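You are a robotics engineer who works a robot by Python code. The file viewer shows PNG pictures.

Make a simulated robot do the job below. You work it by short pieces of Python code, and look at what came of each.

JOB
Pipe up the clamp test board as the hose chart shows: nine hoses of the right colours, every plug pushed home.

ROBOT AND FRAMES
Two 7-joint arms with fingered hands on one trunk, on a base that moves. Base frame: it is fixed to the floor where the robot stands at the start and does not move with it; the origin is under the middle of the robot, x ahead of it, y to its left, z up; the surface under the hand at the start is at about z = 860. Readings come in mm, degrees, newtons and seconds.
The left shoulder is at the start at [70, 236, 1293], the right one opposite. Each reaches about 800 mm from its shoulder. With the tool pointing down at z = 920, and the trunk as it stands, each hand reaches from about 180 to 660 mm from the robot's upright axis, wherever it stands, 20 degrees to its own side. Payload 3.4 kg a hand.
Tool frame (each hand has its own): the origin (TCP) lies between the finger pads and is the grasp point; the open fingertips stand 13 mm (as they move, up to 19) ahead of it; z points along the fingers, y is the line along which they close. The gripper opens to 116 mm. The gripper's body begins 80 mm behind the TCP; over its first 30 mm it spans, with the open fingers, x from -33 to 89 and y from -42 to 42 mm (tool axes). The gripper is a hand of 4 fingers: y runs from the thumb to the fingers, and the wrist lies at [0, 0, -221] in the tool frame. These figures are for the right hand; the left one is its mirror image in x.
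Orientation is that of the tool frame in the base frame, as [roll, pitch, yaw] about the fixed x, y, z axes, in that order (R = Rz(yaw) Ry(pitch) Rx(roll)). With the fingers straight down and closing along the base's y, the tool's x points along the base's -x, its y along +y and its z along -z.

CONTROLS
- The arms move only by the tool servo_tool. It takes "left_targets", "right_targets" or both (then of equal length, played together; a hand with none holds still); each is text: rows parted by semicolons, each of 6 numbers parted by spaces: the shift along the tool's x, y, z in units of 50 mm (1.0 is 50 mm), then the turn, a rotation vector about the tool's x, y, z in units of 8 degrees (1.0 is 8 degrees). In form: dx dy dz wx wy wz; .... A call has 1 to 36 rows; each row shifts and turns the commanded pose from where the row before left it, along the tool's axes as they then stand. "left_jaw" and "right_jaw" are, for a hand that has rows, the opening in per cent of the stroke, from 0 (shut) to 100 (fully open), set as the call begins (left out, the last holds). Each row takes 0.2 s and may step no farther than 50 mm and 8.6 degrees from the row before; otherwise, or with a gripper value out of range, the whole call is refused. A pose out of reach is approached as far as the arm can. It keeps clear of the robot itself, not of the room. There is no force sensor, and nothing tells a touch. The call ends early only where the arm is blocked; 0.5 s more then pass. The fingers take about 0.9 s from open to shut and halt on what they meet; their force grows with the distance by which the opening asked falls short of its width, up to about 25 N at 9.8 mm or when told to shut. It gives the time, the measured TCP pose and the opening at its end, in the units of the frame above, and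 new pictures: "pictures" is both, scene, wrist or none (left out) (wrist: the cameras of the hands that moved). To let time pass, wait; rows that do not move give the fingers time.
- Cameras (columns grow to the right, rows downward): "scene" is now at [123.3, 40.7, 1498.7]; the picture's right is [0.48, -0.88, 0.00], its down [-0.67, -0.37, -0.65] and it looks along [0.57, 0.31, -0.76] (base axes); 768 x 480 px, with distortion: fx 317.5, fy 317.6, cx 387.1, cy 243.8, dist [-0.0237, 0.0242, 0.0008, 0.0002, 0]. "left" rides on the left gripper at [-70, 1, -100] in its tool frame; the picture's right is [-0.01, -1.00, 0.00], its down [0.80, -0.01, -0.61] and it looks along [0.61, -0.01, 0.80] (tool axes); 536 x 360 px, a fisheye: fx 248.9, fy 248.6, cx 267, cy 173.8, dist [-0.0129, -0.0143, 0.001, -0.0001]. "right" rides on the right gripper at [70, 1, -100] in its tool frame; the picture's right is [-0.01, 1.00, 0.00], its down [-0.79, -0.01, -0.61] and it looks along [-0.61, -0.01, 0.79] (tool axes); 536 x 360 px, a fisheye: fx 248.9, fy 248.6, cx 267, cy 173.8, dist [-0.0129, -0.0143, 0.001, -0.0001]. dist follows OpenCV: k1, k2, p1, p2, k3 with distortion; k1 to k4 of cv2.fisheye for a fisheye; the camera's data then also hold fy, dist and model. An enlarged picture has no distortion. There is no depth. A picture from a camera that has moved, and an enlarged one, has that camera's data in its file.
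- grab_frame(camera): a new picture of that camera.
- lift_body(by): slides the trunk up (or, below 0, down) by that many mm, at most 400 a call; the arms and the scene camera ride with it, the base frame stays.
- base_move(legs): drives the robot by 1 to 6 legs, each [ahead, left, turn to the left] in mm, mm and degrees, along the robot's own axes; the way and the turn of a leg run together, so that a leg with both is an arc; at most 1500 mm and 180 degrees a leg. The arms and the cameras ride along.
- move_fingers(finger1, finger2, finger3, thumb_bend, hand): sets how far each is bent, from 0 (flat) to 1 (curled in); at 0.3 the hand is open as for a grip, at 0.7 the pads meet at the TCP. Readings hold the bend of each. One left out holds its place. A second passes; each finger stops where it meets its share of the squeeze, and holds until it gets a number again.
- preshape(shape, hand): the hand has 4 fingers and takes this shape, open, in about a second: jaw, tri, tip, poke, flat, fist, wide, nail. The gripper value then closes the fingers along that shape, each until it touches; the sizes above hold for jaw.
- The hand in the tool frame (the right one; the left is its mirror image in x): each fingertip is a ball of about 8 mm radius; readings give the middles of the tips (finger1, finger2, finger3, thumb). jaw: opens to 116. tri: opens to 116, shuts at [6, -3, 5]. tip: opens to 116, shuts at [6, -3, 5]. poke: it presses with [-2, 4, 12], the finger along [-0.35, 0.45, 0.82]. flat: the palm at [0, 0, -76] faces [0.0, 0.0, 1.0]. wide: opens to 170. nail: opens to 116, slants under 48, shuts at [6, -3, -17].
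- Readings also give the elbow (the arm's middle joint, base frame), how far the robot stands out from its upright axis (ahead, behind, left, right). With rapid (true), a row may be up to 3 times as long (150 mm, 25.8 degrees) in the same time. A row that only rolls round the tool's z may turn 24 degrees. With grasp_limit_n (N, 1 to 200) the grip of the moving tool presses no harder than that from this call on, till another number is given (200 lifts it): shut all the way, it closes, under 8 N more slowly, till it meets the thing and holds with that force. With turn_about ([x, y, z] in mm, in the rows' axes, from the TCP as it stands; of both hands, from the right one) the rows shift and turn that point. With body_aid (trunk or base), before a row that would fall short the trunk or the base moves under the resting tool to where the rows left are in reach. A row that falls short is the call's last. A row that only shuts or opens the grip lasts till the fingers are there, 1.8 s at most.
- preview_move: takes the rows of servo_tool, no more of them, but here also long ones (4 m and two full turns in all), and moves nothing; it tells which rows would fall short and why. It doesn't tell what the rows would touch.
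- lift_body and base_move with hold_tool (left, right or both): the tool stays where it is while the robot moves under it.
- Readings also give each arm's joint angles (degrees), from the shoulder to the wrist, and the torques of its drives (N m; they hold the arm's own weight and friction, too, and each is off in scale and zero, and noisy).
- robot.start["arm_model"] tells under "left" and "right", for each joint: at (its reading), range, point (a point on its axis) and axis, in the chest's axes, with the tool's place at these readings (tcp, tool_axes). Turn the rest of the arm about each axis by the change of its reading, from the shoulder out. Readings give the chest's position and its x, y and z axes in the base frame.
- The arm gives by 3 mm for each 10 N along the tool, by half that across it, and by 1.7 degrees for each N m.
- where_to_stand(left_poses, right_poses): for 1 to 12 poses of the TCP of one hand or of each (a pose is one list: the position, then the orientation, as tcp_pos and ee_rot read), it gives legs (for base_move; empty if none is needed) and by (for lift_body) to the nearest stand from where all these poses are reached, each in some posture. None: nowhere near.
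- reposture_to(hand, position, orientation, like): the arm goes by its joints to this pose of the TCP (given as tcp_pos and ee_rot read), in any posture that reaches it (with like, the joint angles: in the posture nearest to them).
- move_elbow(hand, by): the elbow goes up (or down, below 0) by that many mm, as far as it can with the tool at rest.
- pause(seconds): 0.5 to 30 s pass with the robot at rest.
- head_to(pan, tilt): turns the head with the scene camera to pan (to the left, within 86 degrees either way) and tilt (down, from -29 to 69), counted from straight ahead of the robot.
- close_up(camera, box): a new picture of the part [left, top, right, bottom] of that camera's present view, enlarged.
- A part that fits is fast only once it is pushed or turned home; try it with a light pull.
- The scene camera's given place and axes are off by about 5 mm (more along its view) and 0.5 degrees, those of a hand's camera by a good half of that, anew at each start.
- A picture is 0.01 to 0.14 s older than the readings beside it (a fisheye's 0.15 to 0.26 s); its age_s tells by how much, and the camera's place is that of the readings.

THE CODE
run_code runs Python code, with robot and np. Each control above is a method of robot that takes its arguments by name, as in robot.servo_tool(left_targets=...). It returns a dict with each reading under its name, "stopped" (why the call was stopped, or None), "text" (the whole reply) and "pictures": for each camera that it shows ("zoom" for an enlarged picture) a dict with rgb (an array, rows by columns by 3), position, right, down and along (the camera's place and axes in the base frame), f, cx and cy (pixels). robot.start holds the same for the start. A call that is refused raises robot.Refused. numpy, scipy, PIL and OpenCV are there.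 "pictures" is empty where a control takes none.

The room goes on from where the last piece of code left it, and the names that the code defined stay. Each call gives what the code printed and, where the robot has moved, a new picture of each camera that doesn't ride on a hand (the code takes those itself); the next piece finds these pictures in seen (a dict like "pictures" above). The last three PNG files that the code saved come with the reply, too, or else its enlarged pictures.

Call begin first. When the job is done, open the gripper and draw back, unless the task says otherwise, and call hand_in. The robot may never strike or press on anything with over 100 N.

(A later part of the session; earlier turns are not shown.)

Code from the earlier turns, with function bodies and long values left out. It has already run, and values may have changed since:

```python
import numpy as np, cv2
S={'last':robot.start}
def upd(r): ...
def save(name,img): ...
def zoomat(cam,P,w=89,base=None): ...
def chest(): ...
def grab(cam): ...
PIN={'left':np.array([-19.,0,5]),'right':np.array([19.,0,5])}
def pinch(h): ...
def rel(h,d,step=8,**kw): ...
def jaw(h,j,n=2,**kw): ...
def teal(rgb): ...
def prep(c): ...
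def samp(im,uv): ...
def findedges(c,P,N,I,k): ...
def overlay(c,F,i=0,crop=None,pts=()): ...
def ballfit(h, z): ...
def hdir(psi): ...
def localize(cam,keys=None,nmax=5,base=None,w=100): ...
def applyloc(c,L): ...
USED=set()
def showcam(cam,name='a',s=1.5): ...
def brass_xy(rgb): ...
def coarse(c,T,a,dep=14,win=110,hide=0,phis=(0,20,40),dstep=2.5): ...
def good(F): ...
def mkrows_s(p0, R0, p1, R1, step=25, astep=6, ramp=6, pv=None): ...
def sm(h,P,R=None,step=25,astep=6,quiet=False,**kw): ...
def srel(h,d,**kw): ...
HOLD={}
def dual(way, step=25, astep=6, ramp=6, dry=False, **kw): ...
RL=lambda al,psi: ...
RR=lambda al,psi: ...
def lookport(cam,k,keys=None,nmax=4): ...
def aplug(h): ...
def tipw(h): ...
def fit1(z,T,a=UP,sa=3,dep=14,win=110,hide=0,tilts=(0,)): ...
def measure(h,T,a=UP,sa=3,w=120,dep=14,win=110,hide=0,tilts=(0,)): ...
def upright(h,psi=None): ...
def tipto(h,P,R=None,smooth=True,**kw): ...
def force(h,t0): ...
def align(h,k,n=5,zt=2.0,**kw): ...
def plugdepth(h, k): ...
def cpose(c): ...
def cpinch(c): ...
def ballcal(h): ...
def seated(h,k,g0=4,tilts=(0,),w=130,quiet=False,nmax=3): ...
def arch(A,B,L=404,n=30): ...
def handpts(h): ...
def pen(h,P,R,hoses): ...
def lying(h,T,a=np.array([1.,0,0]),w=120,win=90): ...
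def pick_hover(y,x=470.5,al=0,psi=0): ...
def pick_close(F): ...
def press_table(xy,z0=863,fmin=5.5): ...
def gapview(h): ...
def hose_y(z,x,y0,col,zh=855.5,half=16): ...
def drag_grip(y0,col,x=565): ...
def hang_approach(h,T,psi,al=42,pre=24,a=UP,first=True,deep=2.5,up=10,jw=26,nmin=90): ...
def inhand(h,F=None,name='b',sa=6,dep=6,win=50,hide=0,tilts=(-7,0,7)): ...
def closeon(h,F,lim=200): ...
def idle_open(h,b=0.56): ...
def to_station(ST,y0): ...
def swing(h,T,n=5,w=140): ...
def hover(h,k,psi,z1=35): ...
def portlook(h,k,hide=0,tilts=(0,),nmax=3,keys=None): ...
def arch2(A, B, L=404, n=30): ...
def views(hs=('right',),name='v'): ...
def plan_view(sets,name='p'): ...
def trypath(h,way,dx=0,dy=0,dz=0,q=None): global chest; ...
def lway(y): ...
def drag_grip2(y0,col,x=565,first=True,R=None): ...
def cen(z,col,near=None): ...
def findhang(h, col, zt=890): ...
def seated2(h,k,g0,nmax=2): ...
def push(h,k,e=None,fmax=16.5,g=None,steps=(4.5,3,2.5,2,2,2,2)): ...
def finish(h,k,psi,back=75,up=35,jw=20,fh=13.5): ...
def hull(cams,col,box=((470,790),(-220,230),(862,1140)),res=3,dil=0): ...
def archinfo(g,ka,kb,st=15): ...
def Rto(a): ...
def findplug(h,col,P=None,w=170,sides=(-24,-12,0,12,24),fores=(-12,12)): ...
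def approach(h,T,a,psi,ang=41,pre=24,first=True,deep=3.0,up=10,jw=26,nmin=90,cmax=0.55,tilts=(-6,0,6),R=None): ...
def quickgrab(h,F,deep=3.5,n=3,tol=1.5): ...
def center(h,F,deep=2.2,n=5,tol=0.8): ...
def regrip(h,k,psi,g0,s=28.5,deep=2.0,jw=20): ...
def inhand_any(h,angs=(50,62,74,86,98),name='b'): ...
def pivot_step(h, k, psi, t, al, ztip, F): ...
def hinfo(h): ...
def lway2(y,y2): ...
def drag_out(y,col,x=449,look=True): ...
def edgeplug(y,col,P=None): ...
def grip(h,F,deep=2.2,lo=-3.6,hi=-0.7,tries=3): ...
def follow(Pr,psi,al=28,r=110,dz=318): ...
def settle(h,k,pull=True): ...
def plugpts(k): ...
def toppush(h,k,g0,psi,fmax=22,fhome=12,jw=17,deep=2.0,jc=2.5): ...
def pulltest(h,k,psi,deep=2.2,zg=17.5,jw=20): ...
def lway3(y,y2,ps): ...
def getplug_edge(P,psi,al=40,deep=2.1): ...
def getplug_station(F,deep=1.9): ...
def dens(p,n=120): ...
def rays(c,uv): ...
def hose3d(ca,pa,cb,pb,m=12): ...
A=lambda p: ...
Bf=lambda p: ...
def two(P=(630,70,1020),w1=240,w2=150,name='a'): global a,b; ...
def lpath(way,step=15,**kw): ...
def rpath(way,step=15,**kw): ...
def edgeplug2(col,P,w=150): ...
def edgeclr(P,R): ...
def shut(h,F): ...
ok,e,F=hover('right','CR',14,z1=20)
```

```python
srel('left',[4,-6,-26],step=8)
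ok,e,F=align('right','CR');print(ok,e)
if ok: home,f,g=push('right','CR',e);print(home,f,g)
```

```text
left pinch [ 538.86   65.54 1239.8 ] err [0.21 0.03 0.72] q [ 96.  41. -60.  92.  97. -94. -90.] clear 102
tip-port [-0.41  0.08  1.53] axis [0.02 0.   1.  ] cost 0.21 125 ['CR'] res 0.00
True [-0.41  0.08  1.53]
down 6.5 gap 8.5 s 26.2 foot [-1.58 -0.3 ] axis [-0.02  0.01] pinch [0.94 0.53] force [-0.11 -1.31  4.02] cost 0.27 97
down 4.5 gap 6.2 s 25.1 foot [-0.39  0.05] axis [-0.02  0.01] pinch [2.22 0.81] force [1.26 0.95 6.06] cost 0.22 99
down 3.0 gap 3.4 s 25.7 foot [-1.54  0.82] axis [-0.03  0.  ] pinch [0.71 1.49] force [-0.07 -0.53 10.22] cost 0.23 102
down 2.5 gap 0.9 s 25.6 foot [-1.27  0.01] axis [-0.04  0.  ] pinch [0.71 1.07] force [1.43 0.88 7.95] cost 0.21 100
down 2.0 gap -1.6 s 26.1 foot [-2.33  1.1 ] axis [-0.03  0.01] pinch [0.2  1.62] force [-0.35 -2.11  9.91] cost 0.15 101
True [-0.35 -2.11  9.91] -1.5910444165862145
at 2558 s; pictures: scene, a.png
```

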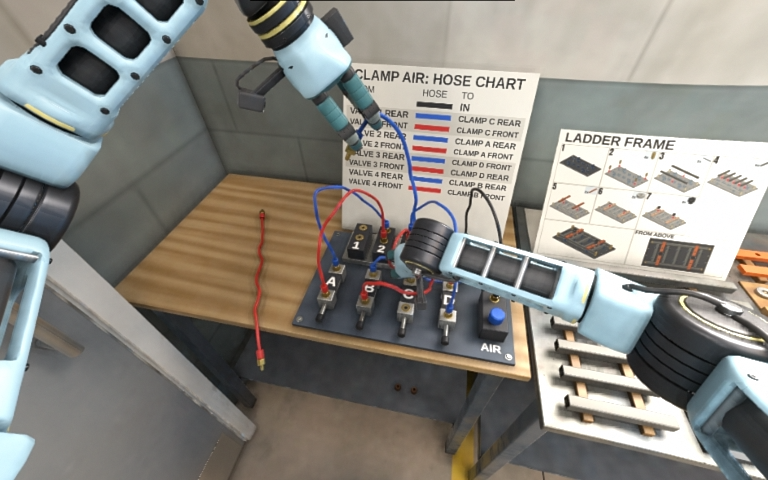

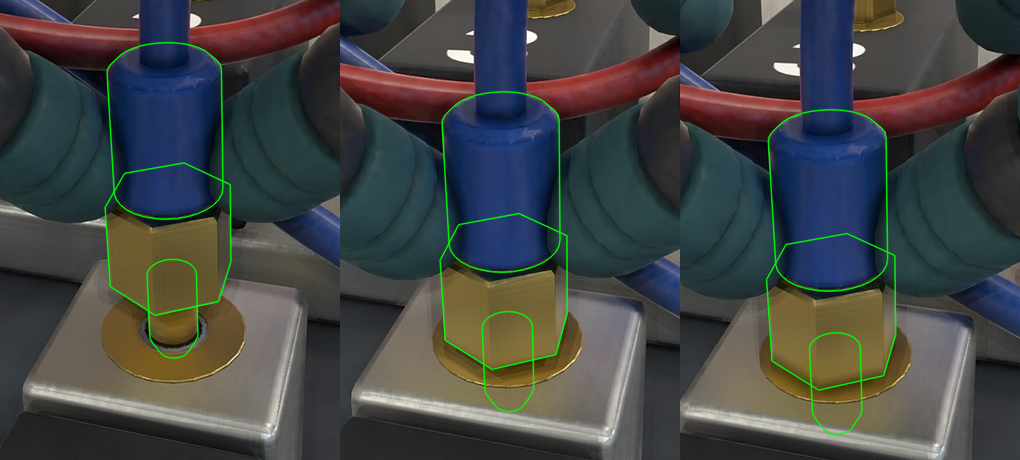

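```python
print(finish('right','CR',14,back=0,jw=20,fh=14))
```

```text
  press 11.6 pinch z 13.1 gap -1.7
  press 14.6 pinch z 12.8 gap -1.7
pressed 14.6
CR gap -0.8 foot [-1.03  0.05 -0.03] axis [-0.02 -0.01  1.  ] cost 0.16 101 [] pinch [ 1.6   0.91 14.39]
pull -3.1
held True
CR gap -0.4 foot [-0.72 -0.21  0.2 ] axis [-0.02 -0.01  1.  ] cost 0.17 153 [] pinch [ 2.8   0.52 15.09]
True
at 2565 s; pictures: scene, b.png
```

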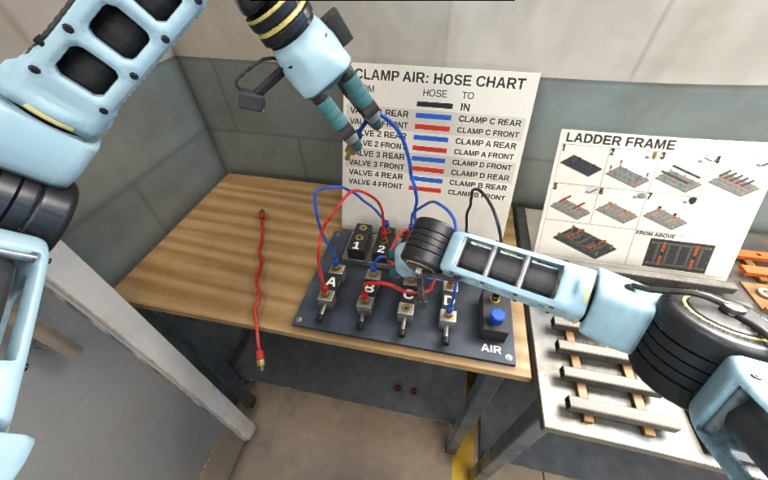

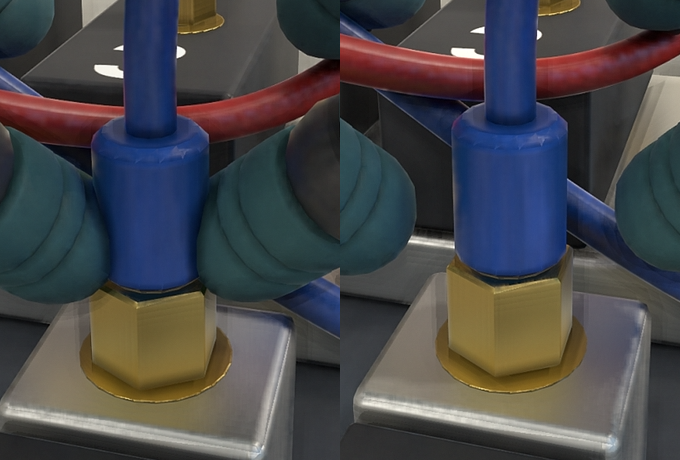

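```python
rpath([([575,-26,935],RR(34,14)),([552,-14,968],RR(34,14))],step=7);v1=grab('right')['rgb'][::-1,::-1]
rpath([([536,-2,1010],RR(34,14))],step=8);v2=grab('right')['rgb'][::-1,::-1];save('v',np.hstack([v1,v2]))
```

```text
max span 343 rows 15
L [ 537.58   64.99 1239.99] [-0.08 -0.35 -0.11] [ 97.  42. -61.  92.  98. -94. -90.] clear 101 
R [551.95 -13.89 967.48] [-0.05  0.11 -0.52] [  77.   12.  -88.   92. -135.   77.  160.]
max span 284 rows 11
L [ 537.51   65.02 1240.  ] [-0.07  0.02  0.01] [ 97.  41. -61.  92.  98. -94. -90.] clear 101 
R [ 536.35   -3.09 1010.38] [ 0.35 -1.09  0.38] [  80.   10.  -84.   94. -132.   83.  160.]
at 2572 s; pictures: scene, v.png
```

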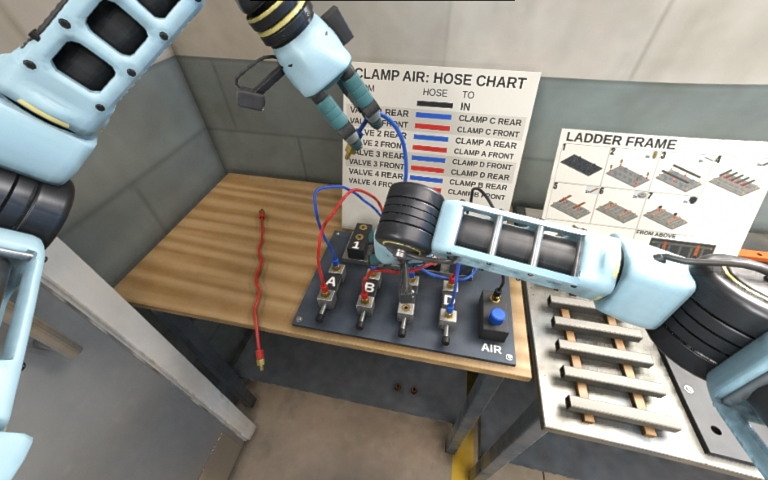

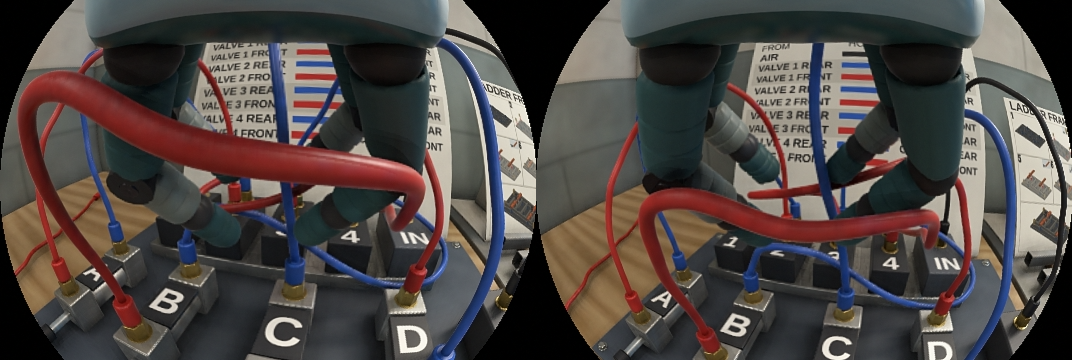

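```python
rpath([([526,-8,1060],RR(34,14)),([490,-20,1088],RR(34,16))],step=9);v1=grab('right')['rgb'][::-1,::-1]
rpath([([450,-90,1110],RR(35,35)),([440,-328,1120],RR(35,80))],step=22);jaw('right',100,3);save('v',v1)
two((590,30,1030),260,200)
```

```text
max span 240 rows 16
L [ 537.5    64.91 1240.  ] [-0.01 -0.11 -0.  ] [ 98.  41. -61.  91.  98. -94. -90.] clear 104 
R [ 488.7   -19.38 1087.62] [-1.3   0.62 -0.38] [  87.   15.  -78.  108. -123.   92.  162.]
max span 422 rows 20
L [ 539.12   63.55 1239.82] [ 1.61 -1.36 -0.17] [ 97.  42. -61.  92.  98. -93. -90.] clear 102 
R [ 439.53 -328.09 1119.56] [-0.47 -0.09 -0.44] [ 68.  82. -52. 115. -61.  81.  44.]
at 2582 s; pictures: scene, v.png, a.png
```

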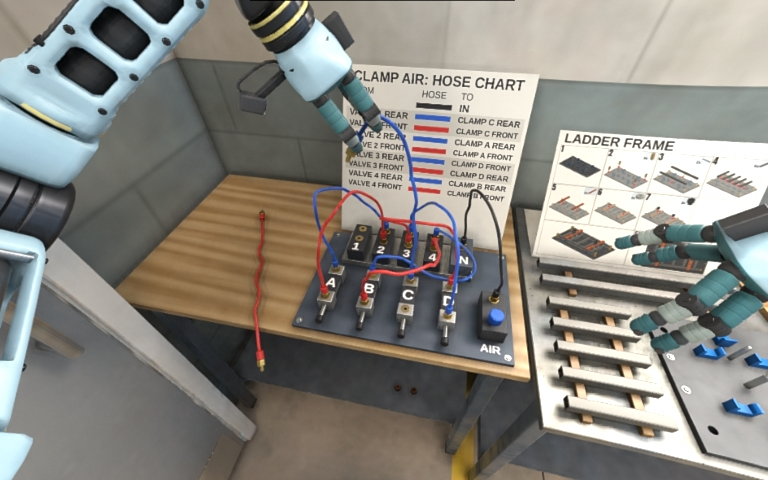

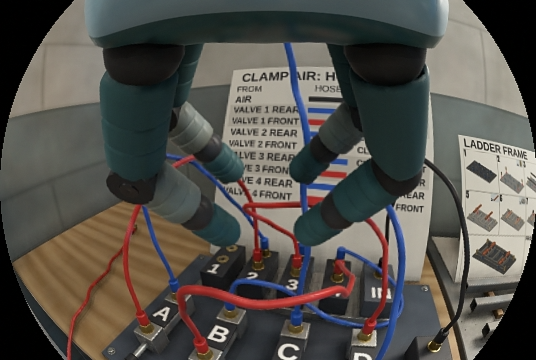

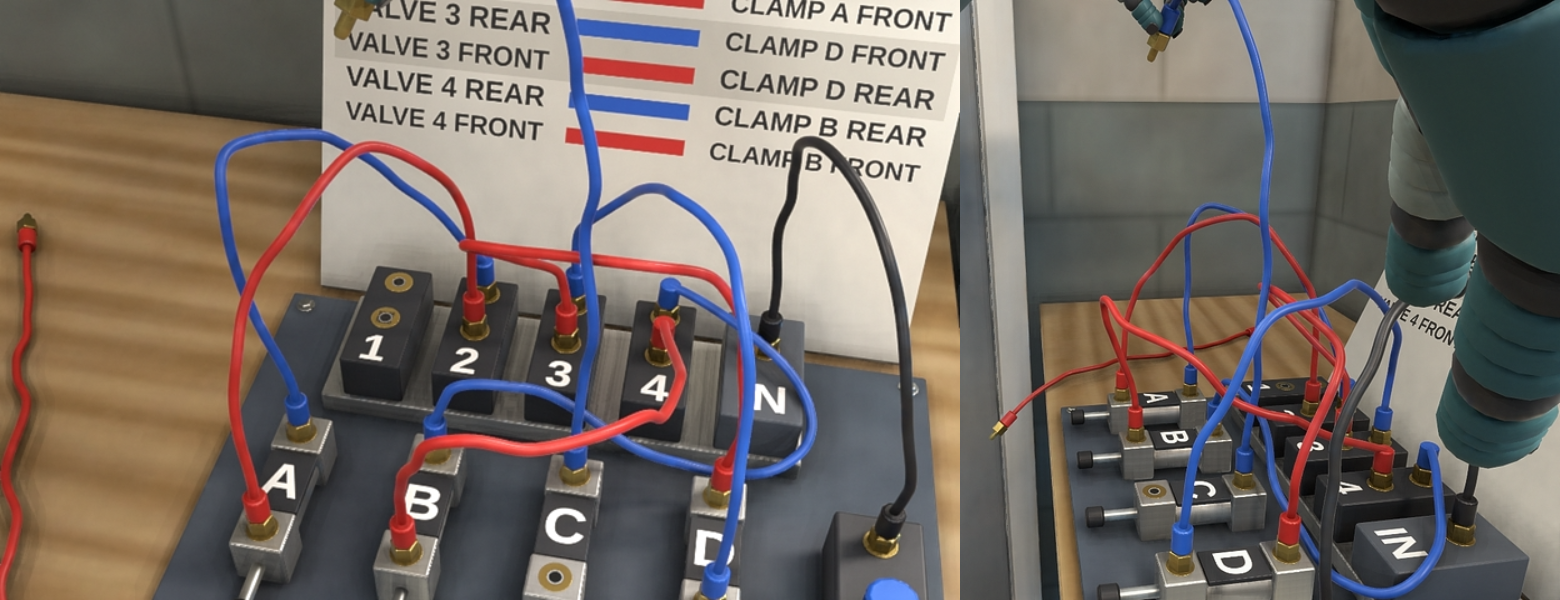

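```python
sm('left',[560,125,1185],RL(36,-65),step=12)
r=upd(robot.base_move(legs=[[90,0,0]]));print(r['stopped'],pinch('left'),pinch('right'),chest()[0]);cp,cR=chest()
z,F=inhand('left',name='b',tilts=(-14,-7,0));views(('left',))
for al in (50,58):
  for psi in (-75,-83):
    print(al,psi);trypath('left',[([705,150,1130],RL(al-8,psi)),([724,150,1040],RL(al,psi)),([724,130,985],RL(al,psi)),([721,112,925],RL(al,psi))])
```

```text
left pinch [ 559.86  128.4  1186.02] err [-0.14  3.4   1.02] q [  84.   53.  -57.   91.  103.  -87. -114.] clear 67
None [ 651.3   127.35 1184.48] [ 532.   -327.99 1120.16] [ 114.8  -70.1 1237.7]
left in hand: angle 65.9 side -0.6 s 26.6 out 1.0 lat 1.3 cost 0.37 182
50 -75
   [ 705  150 1130] [  78.   47.  -56.   70.  107.  -85. -142.] 0.0 99 [ 386.  346. 1211.]
   [ 724  150 1040] [  65.   45.  -53.   64.  111.  -76. -156.] 0.0 100 [ 379.  342. 1167.]
   [724 130 985] [  60.   43.  -55.   63.  110.  -70. -159.] 0.0 109 [ 379.  332. 1145.]
   [721 112 925] [  55.   39.  -56.   60.  110.  -65. -164.] 0.0 124 [ 379.  317. 1122.]
50 -83
   [ 705  150 1130] [  80.   42.  -55.   62.  108.  -92. -151.] 0.0 119 [ 400.  330. 1215.]
   [ 724  150 1040] [  69.   39.  -53.   53.  112.  -84. -165.] 0.0 128 [ 399.  320. 1173.]
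   [724 130 985] [  64.   37.  -54.   52.  111.  -79. -169.] 0.0 137 [ 398.  310. 1150.]
   [721 112 925] [  51.   27.  -33.   50.   91.  -82. -171.] 2.5 167 [ 393.  275. 1100.]
58 -75
   [ 705  150 1130] [  73.   49.  -51.   71.  112.  -81. -145.] 0.0 86 [ 375.  355. 1197.]
   [ 724  150 1040] [  60.   46.  -49.   63.  117.  -74. -161.] 0.0 95 [ 372.  344. 1153.]
   [724 130 985] [  56.   42.  -50.   61.  117.  -69. -166.] 0.0 107 [ 372.  332. 1131.]
   [721 112 925] [  49.   36.  -45.   56.  112.  -68. -171.] 0.0 128 [ 371.  310. 1101.]
58 -83
   [ 705  150 1130] [  75.   44.  -51.   62.  113.  -90. -154.] 0.0 110 [ 393.  337. 1202.]
   [ 724  150 1040] [  65.   39.  -49.   50.  117.  -85. -170.] 0.0 127 [ 396.  319. 1161.]
   [724 130 985] [  52.   27.  -21.   50.   91.  -90. -171.] 2.4 164 [ 394.  279. 1107.]
   [721 112 925] [  46.   26.  -24.   52.   90.  -82. -171.] 13.3 165 [ 380.  274. 1082.]
at 2588 s; pictures: scene, b.png, v.png
```

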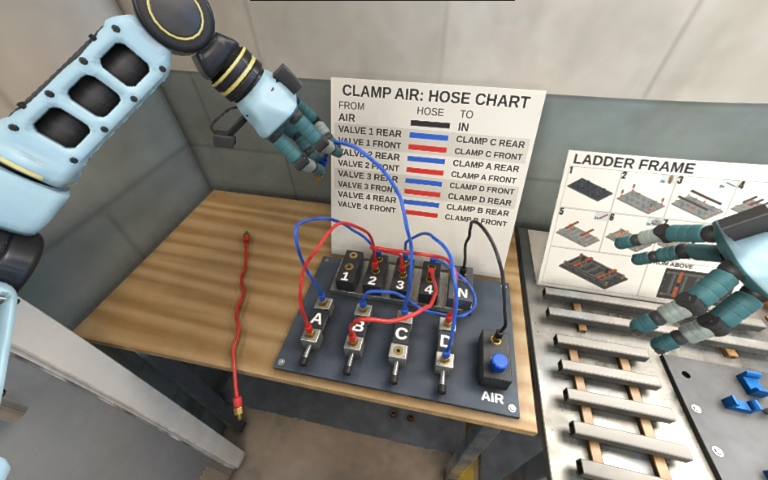

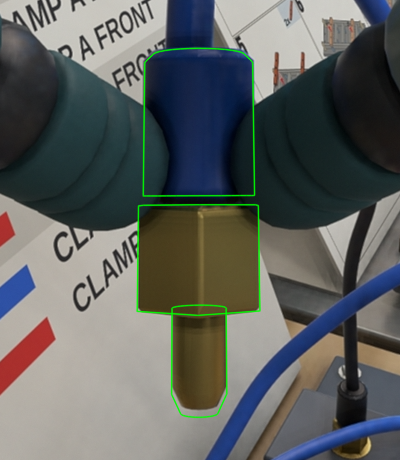

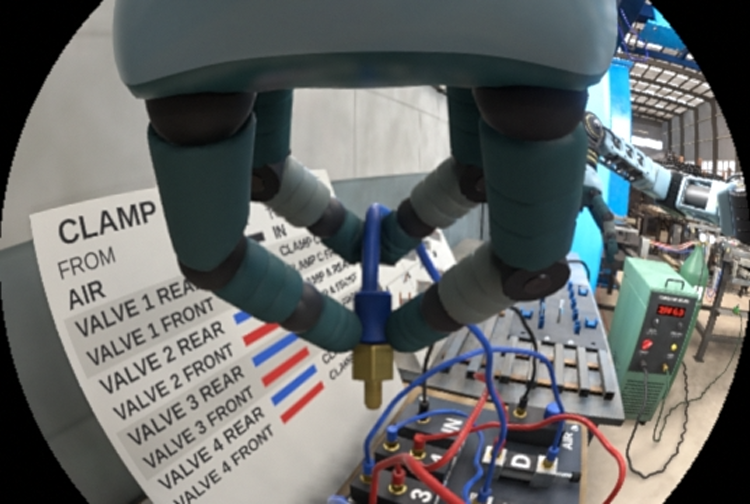

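```python
lpath([([712,152,1135],RL(46,-68)),([728,150,1040],RL(56,-68)),([726,132,990],RL(57,-68))],step=11)
z,F=inhand('left',name='b',tilts=(-14,-7,0));two((690,90,1000),150,120);views(('left',))
```

```text
max span 520 rows 27
L [726.29 131.1  990.76] [ 0.29 -0.9   0.76] [  54.   47.  -51.   71.  114.  -61. -156.] clear 86 
R [ 531.9  -327.89 1120.26] [-0.1  0.1  0.1] [ 68.  82. -52. 115. -61.  81.  44.]
left in hand: angle 65.9 side -0.8 s 27.1 out 1.8 lat 1.3 cost 0.41 189
at 2594 s; pictures: scene, b.png, a.png, v.png
```

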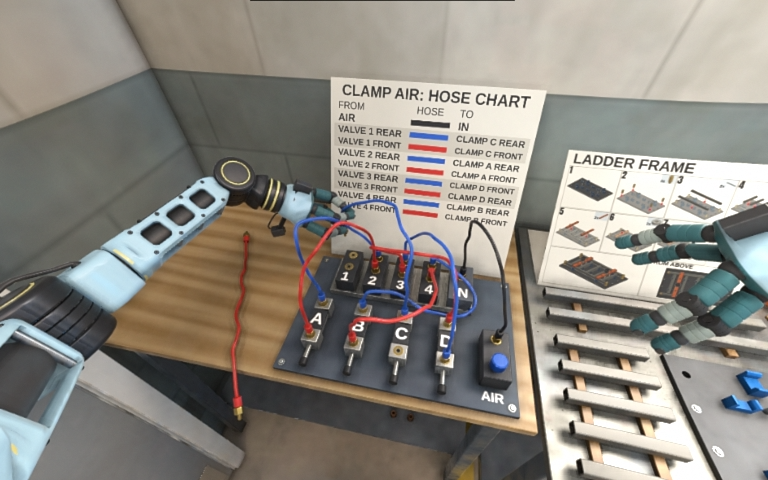

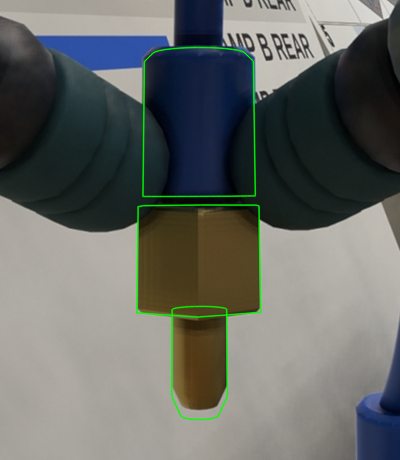

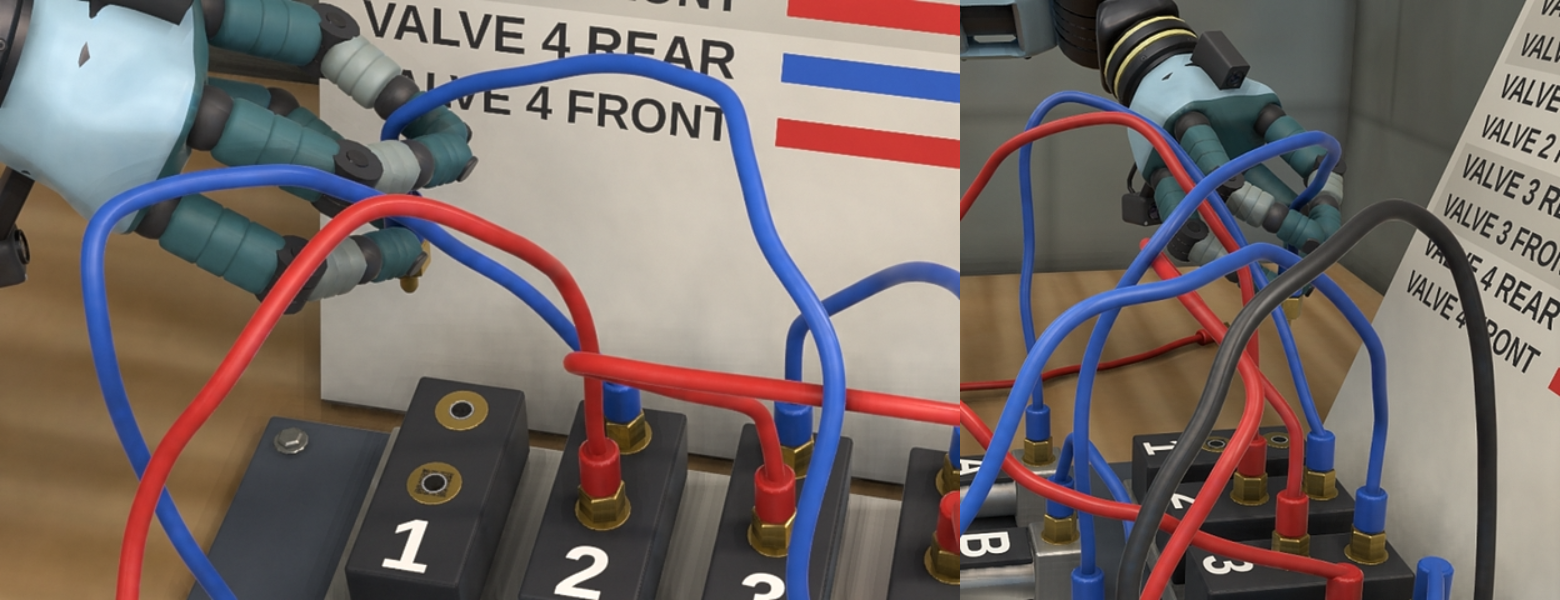

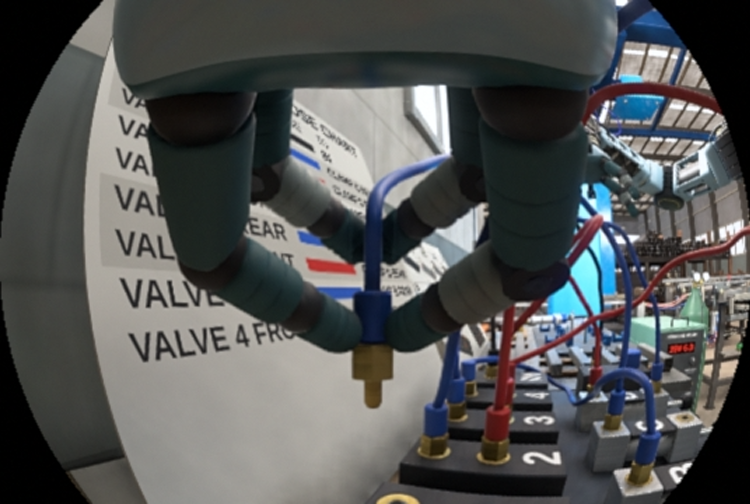

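```python
z=zoomat('left',pinch('left')-[0,0,6],w=100);p,R=cpose(z);ims=[]
for ang in (50,55,60,66):
    at=np.array([np.sin(np.radians(ang)),0,-np.cos(np.radians(ang))]);Tt=PIN['left']+[0,1.2,0]-26.4*at
    F=fit1(z,p+R@Tt,R@at,sa=3,dep=2.5,win=20,tilts=(0,));a2=R.T@F['a'];print(ang,'->%.1f'%np.degrees(np.arctan2(a2[0],-a2[2])),'cost %.2f'%F['cost'],F['ne'],F['sc']);ims.append(overlay(z,F,crop=(260,460)))
save('a',np.hstack(ims))
```

```text
50 ->57.0 cost 0.16 191 160.39806793098842
55 ->57.3 cost 0.11 191 170.19308471051434
60 ->57.9 cost 0.50 189 94.0660734525204
66 ->66.2 cost 0.56 230 100.1728889200019
at 2594 s; pictures: a.png
```

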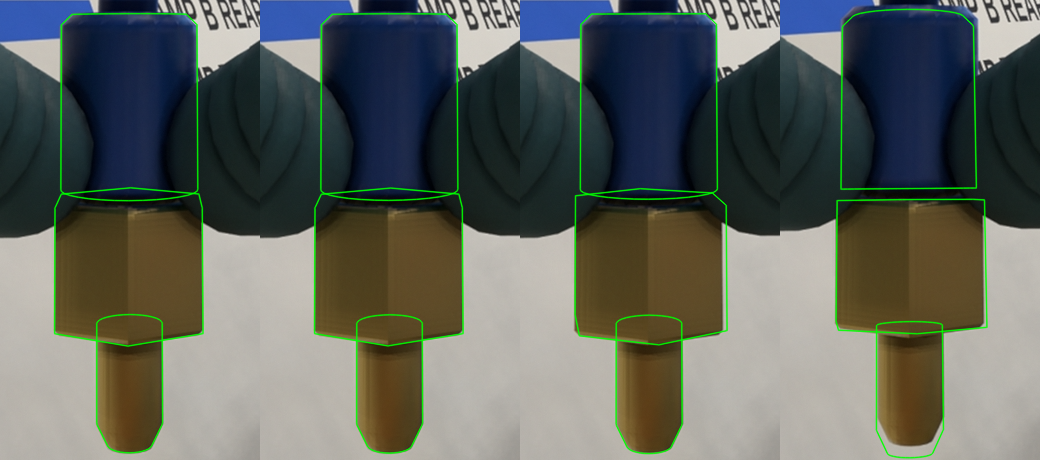

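```python
at=np.array([np.sin(np.radians(55)),0,-np.cos(np.radians(55))]);Tt=PIN['left']+[0,1.2,0]-26.4*at
F=fit1(z,p+R@Tt,R@at,sa=3,dep=2.5,win=20);HOLD['left']=(R.T@(F['T']-p),R.T@F['a']);print(hinfo('left'))
ok,e,F=hover('left','V1R',-68,z1=25);print(ok,e,hinfo('left'));views(('left',))
```

```text
angle 57.3 s 26.7 out 0.7 lat 1.4
left pinch [721.76 112.63 963.13] err [-0.2  -0.36 -0.46] q [  50.   46.  -51.   73.  112.  -57. -157.] clear 89
left in hand: angle 56.5 side -0.9 s 26.6 out 1.1 lat 1.4 cost 0.05 157
left pinch [720.85 113.43 945.43] err [-0.97 -0.01 -0.04] q [  50.   45.  -53.   71.  114.  -55. -160.] clear 92
tip-port [ 0.36 -2.28  7.65] axis [-0.01  0.01  1.  ] cost 0.06 138 ['V1F', 'V1R'] res 0.00
tip-port [ 0.4  -0.25  2.36] axis [-0.01  0.01  1.  ] cost 0.16 140 ['V1F', 'V1R'] res 0.02
True [ 0.4  -0.25  2.36] angle 56.2 s 26.3 out 1.1 lat 0.9
at 2602 s; pictures: scene, a.png, v.png
```

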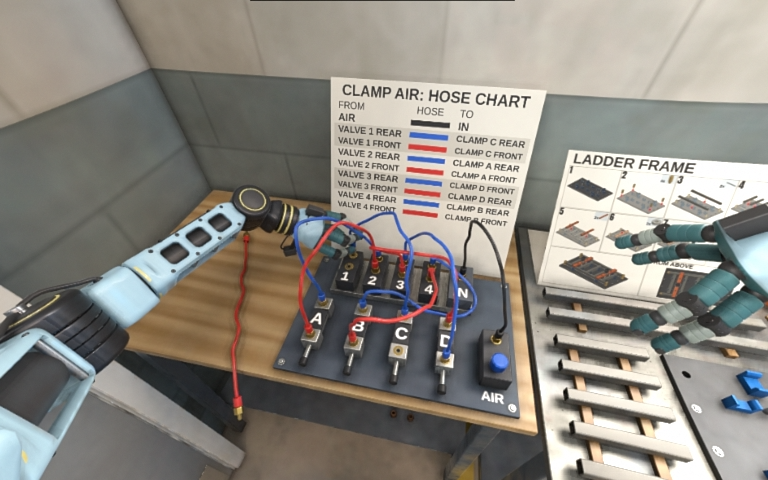

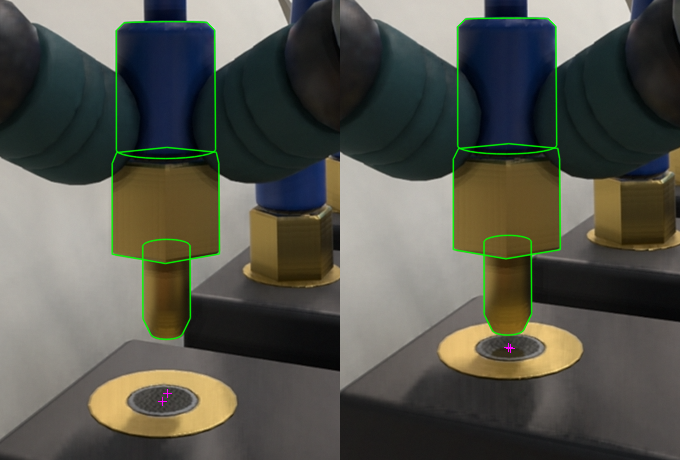

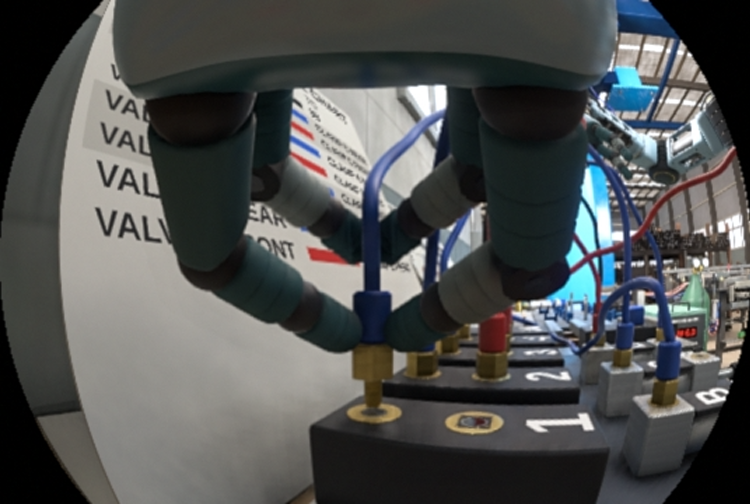

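```python
home,f,g=push('left','V1R',e,steps=(4.0,));print(home,f,g)
```

```text
down 7.4 gap 8.9 s 25.6 foot [ 0.75 -1.37] axis [-0.04  0.02] pinch [0.8  0.68] force [-1.64  1.14  3.54] cost 0.27 93
down 4.0 gap 6.5 s 25.3 foot [-0.15 -0.43] axis [-0.03  0.02] pinch [0.13 1.39] force [-1.73  1.5   7.52] cost 0.22 92
False [-1.73  1.5   7.52] 6.518810213862253
at 2605 s; pictures: scene, a.png
```

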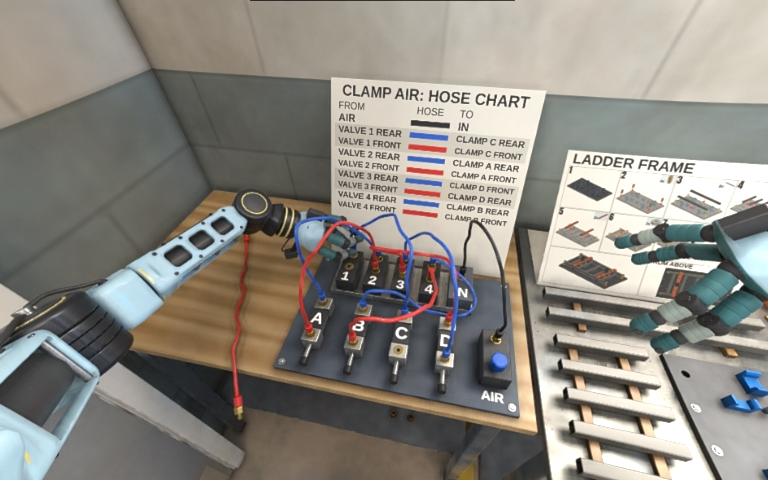

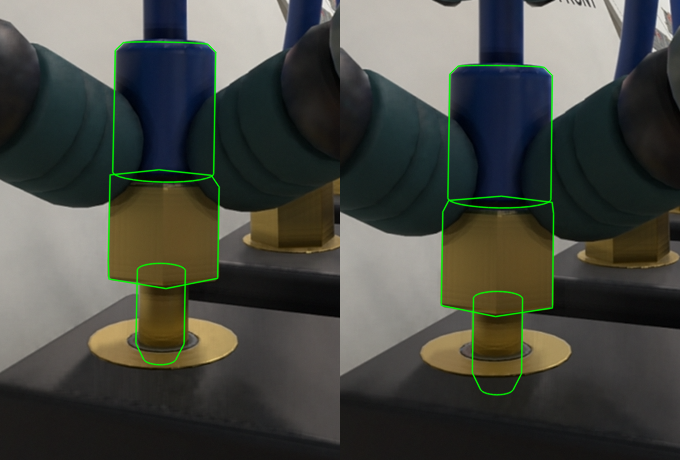

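```python
home,f,g=push('left','V1R',None,g=g,steps=(3,2.5,2,2,2,2));print(home,f,g)
```

```text
down 3.0 gap 5.0 s 25.7 foot [-0.86  0.9 ] axis [ 0.01 -0.06] pinch [-0.15  1.4 ] force [-0.59  1.98  9.73] cost 0.15 92
down 2.5 gap 4.3 s 25.2 foot [-0.02  0.15] axis [-0.05  0.03] pinch [-0.63  2.66] force [-0.7   1.01 12.36] cost 0.17 91
down 2.0 gap 1.7 s 24.4 foot [ 1.58 -0.03] axis [-0.01  0.05] pinch [-0.6   7.89] force [-4.68  6.42 10.08] cost 0.31 77
down 2.0 gap 1.9 s 23.8 foot [ 1.58 -0.42] axis [-0.    0.04] pinch [-0.66  7.38] force [-4.98  7.79 13.23] cost 0.39 80
down 2.0 gap 1.5 s 23.6 foot [0.59 1.11] axis [ 0.07 -0.08] pinch [-0.79  7.46] force [-6.59  9.93 16.92] cost 0.32 76
False [-6.59  9.93 16.92] 1.5303717239613661
at 2612 s; pictures: scene, a.png
```

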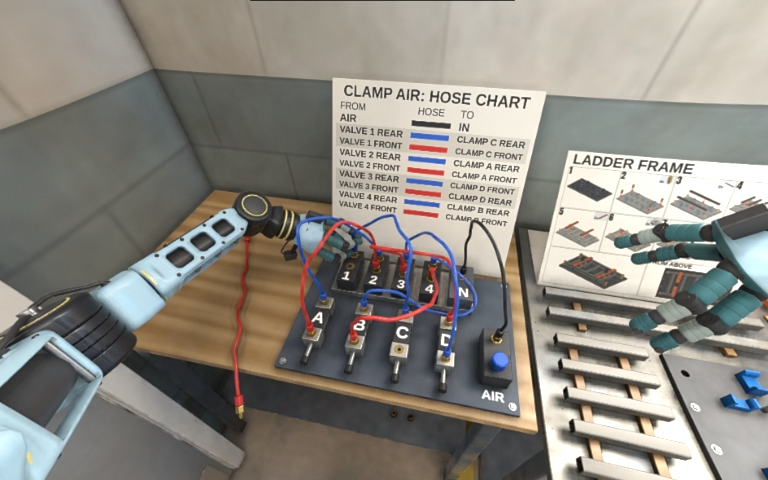

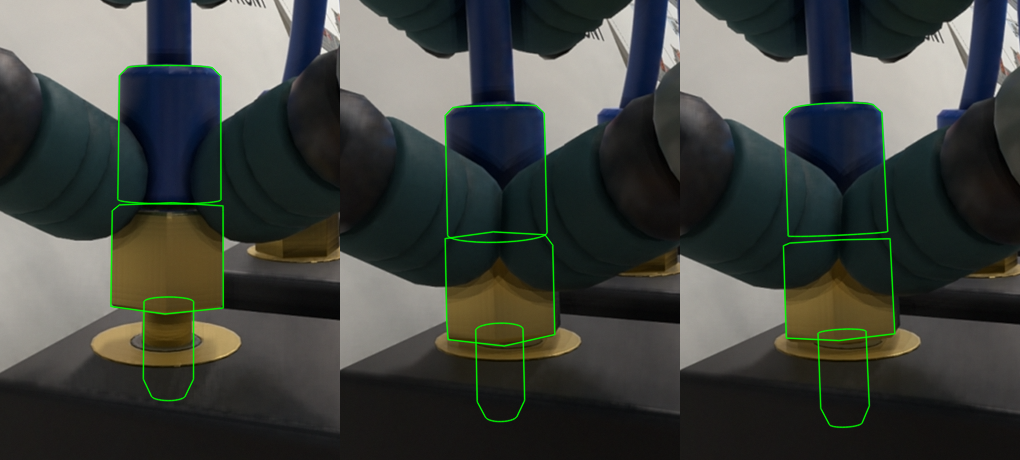

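```python
rel('left',[0,0.5,8],step=2);upd(robot.pause(seconds=0.5))
g=regrip('left','V1R',-68,1.5,s=28.0,deep=2.0);print(g)
```

```text
gap 0.7 axis [ 0.04 -0.04  1.  ] ax [0.28 1.86] off [ 0.52 -1.11  2.64] cost 0.37
  gap 1.1 axis [0.02 0.04 1.  ] ax [0.35 1.49] off [ 0.2  -0.45  1.34] cost 0.11
  closed: gap 1.3 axis [-0.02  0.08  1.  ] ax [0.54 1.5 ] [ 1.61  0.53 16.55] [-0.55  0.11 -0.14]
  closed: gap 1.5 axis [-0.02  0.07  1.  ] ax [0.91 0.38] [ 2.52 -1.09 16.72] [-0.89  2.73 -1.54]
  closed: gap 1.5 axis [-0.01  0.03  1.  ] ax [ 1.27 -0.48] [ 2.54 -1.89 16.56] [-1.42  4.27 -3.08]
1.467305648176648
at 2622 s; pictures: scene, b.png
```

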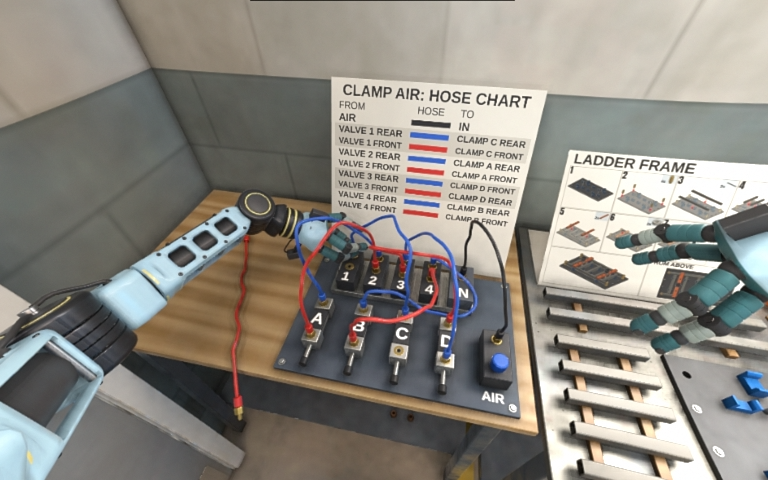

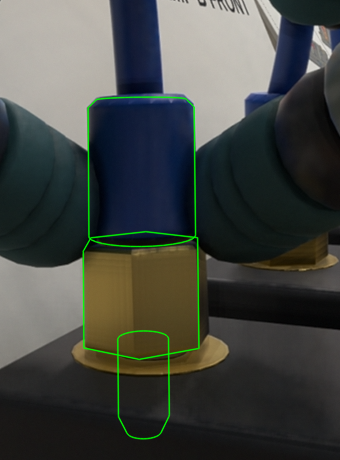

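```python
rel('left',[-0.7,2.4,-2.5],step=2);upd(robot.pause(seconds=0.5));print(force('left',S['t0']))
rel('left',[0,0,-3],step=2);upd(robot.pause(seconds=0.5));print(force('left',S['t0']));z,F=seated('left','V1R',0.5,nmax=2)
print(finish('left','V1R',-68,back=0,jw=20,fh=14))
```

```text
[-1.08  1.68  2.75]
[-2.56  1.81  9.07]
V1R gap 1.5 foot [ 1.46 -1.13  1.11] axis [-0.04  0.08  1.  ] cost 0.49 120 ['V1F', 'V1R'] pinch [ 1.83 -0.97 15.3 ]
  press 10.1 pinch z 14.7 gap -0.7
  press 12.9 pinch z 14.5 gap -0.9
  press 14.7 pinch z 14.3 gap -1.0
pressed 14.7
V1R gap -0.7 foot [-0.68  1.82 -0.17] axis [0.02 0.01 1.  ] cost 0.32 124 ['V1F', 'V1R'] pinch [ 1.31 -1.13 15.64]
pull -2.3
held False
False
at 2631 s; pictures: scene, b.png
```

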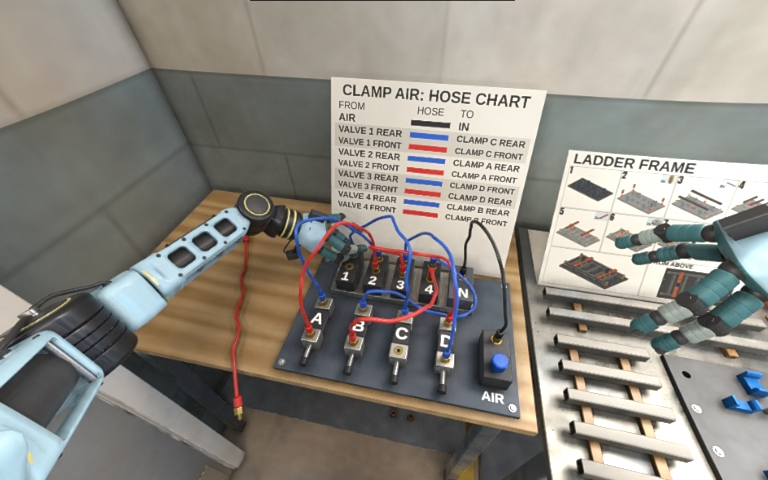

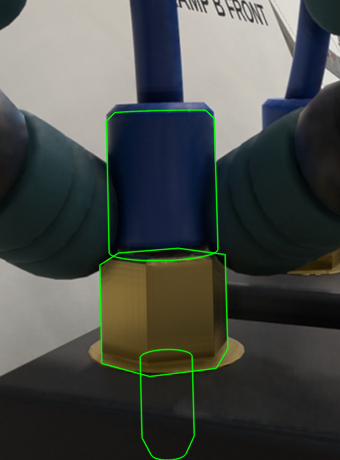

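```python
rel('left',[0,0,2.2],step=2);upd(robot.pause(seconds=0.5));f=force('left',S['t0']);z,F=seated('left','V1R',0,nmax=2);print('pull',f)
rel('left',[0,0,f[2]*0.42-0.5],step=2);jaw('left',20,5);upd(robot.pause(seconds=0.5));z2,F2=seated('left','V1R',0,nmax=2)
save('b',np.hstack([z['rgb'][::-1,::-1][20:480,100:440],z2['rgb'][::-1,::-1][20:480,100:440]]));views(('left',));two((690,110,990),170,130)
```

```text
V1R gap 1.2 foot [ 1.79 -1.56  0.59] axis [-0.03  0.07  1.  ] cost 0.45 118 ['V1F', 'V1R'] pinch [ 1.93 -1.07 15.76]
pull [-1.99  2.01 -4.1 ]
V1R gap 0.4 foot [0.02 1.46 0.79] axis [0.02 0.   1.  ] cost 0.36 152 ['V1F', 'V1R'] pinch [ 2.17 -0.53 15.93]
at 2643 s; pictures: scene, b.png, v.png, a.png
```

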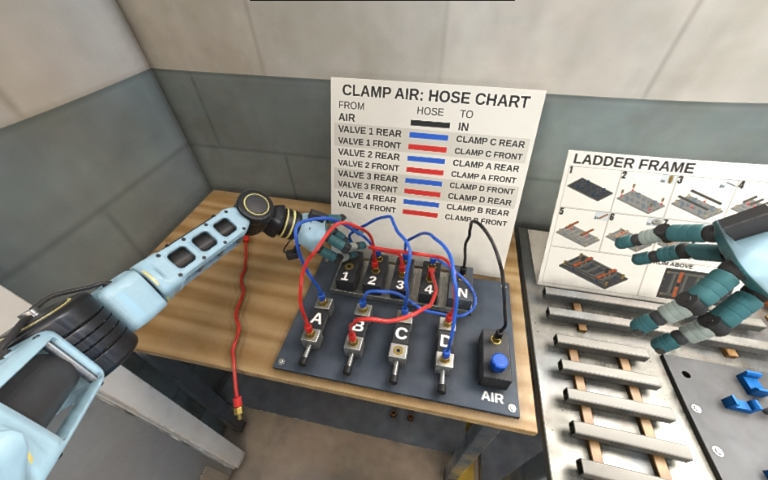

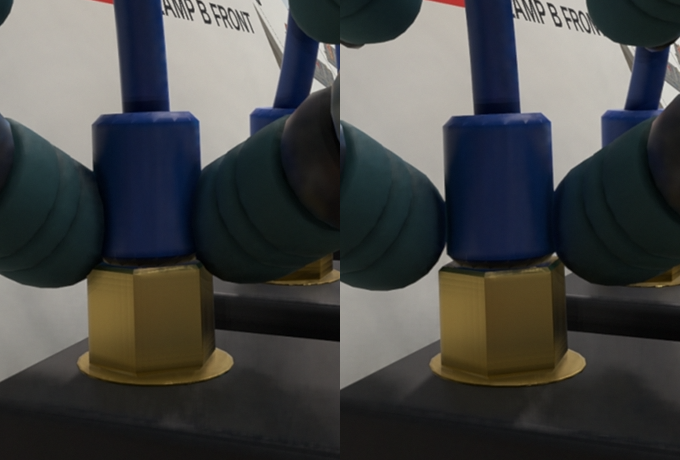

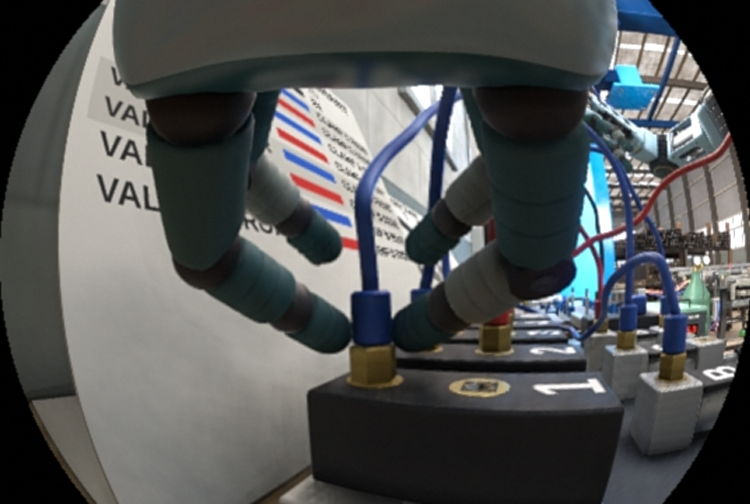

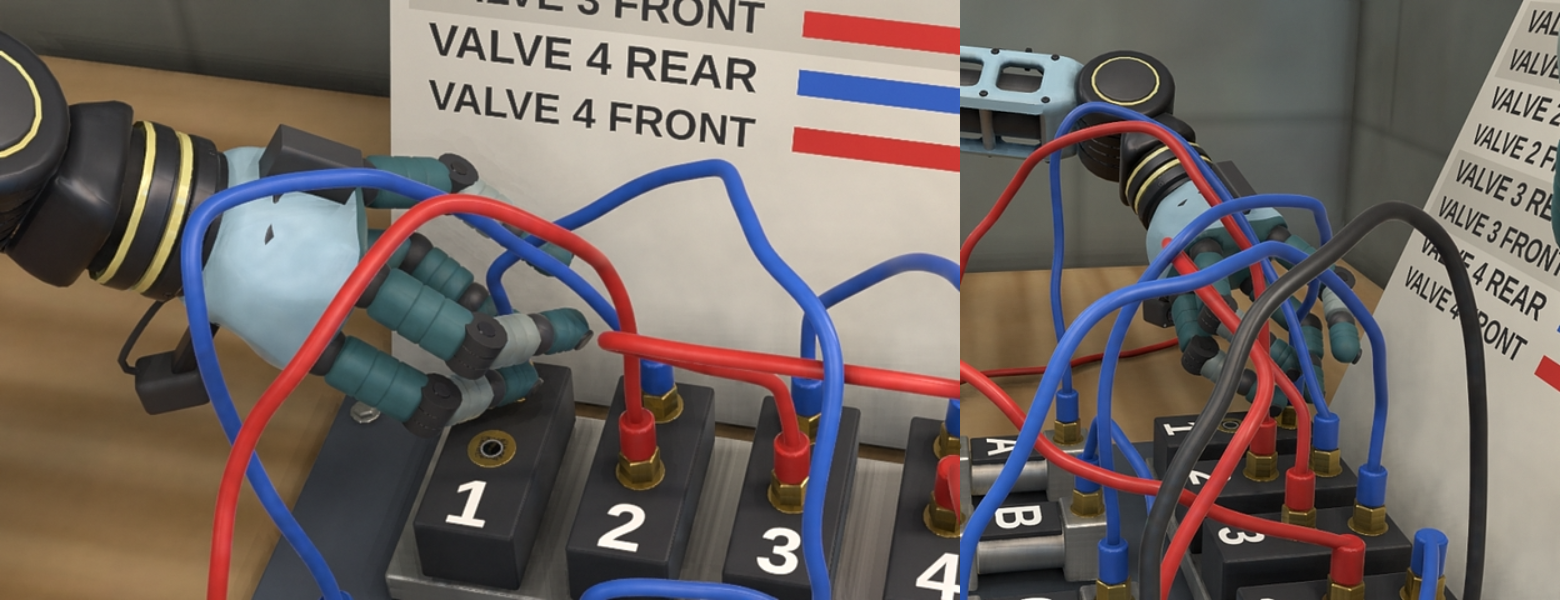

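```python
USED.add('V1R')
print(S['last']['left_fingertips']);r=jaw('left',23,5);r=upd(robot.pause(seconds=0.6));print(r['left_fingertips']);print(r['text'][:900]);views(('left',))
```

```text
[[-19.1, 14.0, 3.6], [18.6, 19.3, 5.5], [19.4, -19.6, 4.7], [-19.5, -14.0, 4.7]]
[[-18.6, 21.0, 4.2], [19.3, 22.3, 5.3], [18.9, -21.3, 5.1], [-19.2, -20.5, 4.9]]
clock: 2647.1
left_tcp_pos: [723.2, 107.2, 944.1]
left_ee_rot: [-178.6, -56.8, -69.2]
left_width: 26.6
left_shape: jaw
left_bend: [0.61, 0.61, 0.61, 0.61]
left_fingertips: [[-18.6, 21.0, 4.2], [19.3, 22.3, 5.3], [18.9, -21.3, 5.1], [-19.2, -20.5, 4.9]]
left_joint angles: [48.3, 43.1, -51.6, 67.8, 113.2, -55.7, -162.1]
left_joint torques: [9.97, 3.71, 4.8, 2.48, 0.47, 0.28, -0.03]
left_elbow: [353.1, 338.0, 1106.7]
right_tcp_pos: [532.1, -316.1, 1132.1]
right_ee_rot: [-179.6, 34.8, -99.9]
right_width: 115.7
right_shape: jaw
right_bend: [0.3, 0.3, 0.3, 0.3]
right_fingertips: [[18.8, 66.1, 4.9], [-18.5, 65.8, 4.8], [-18.6, -66.0, 5.0], [18.0, -65.9, 5.1]]
right_joint angles: [68.2, 81.7, -52.3, 114.9, -61.1, 81.1, 44.2]
right_joint torques: [5.76, 3.31, 5.72, -0.53, 0.37, -0.34, -0.17]
right_elbow: [243.0, -573.6, 1228.5]
trunk travel left (down, up): [-744.0, 196.0]
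robot x, y, heading: [1
at 2647 s; pictures: scene, v.png
```

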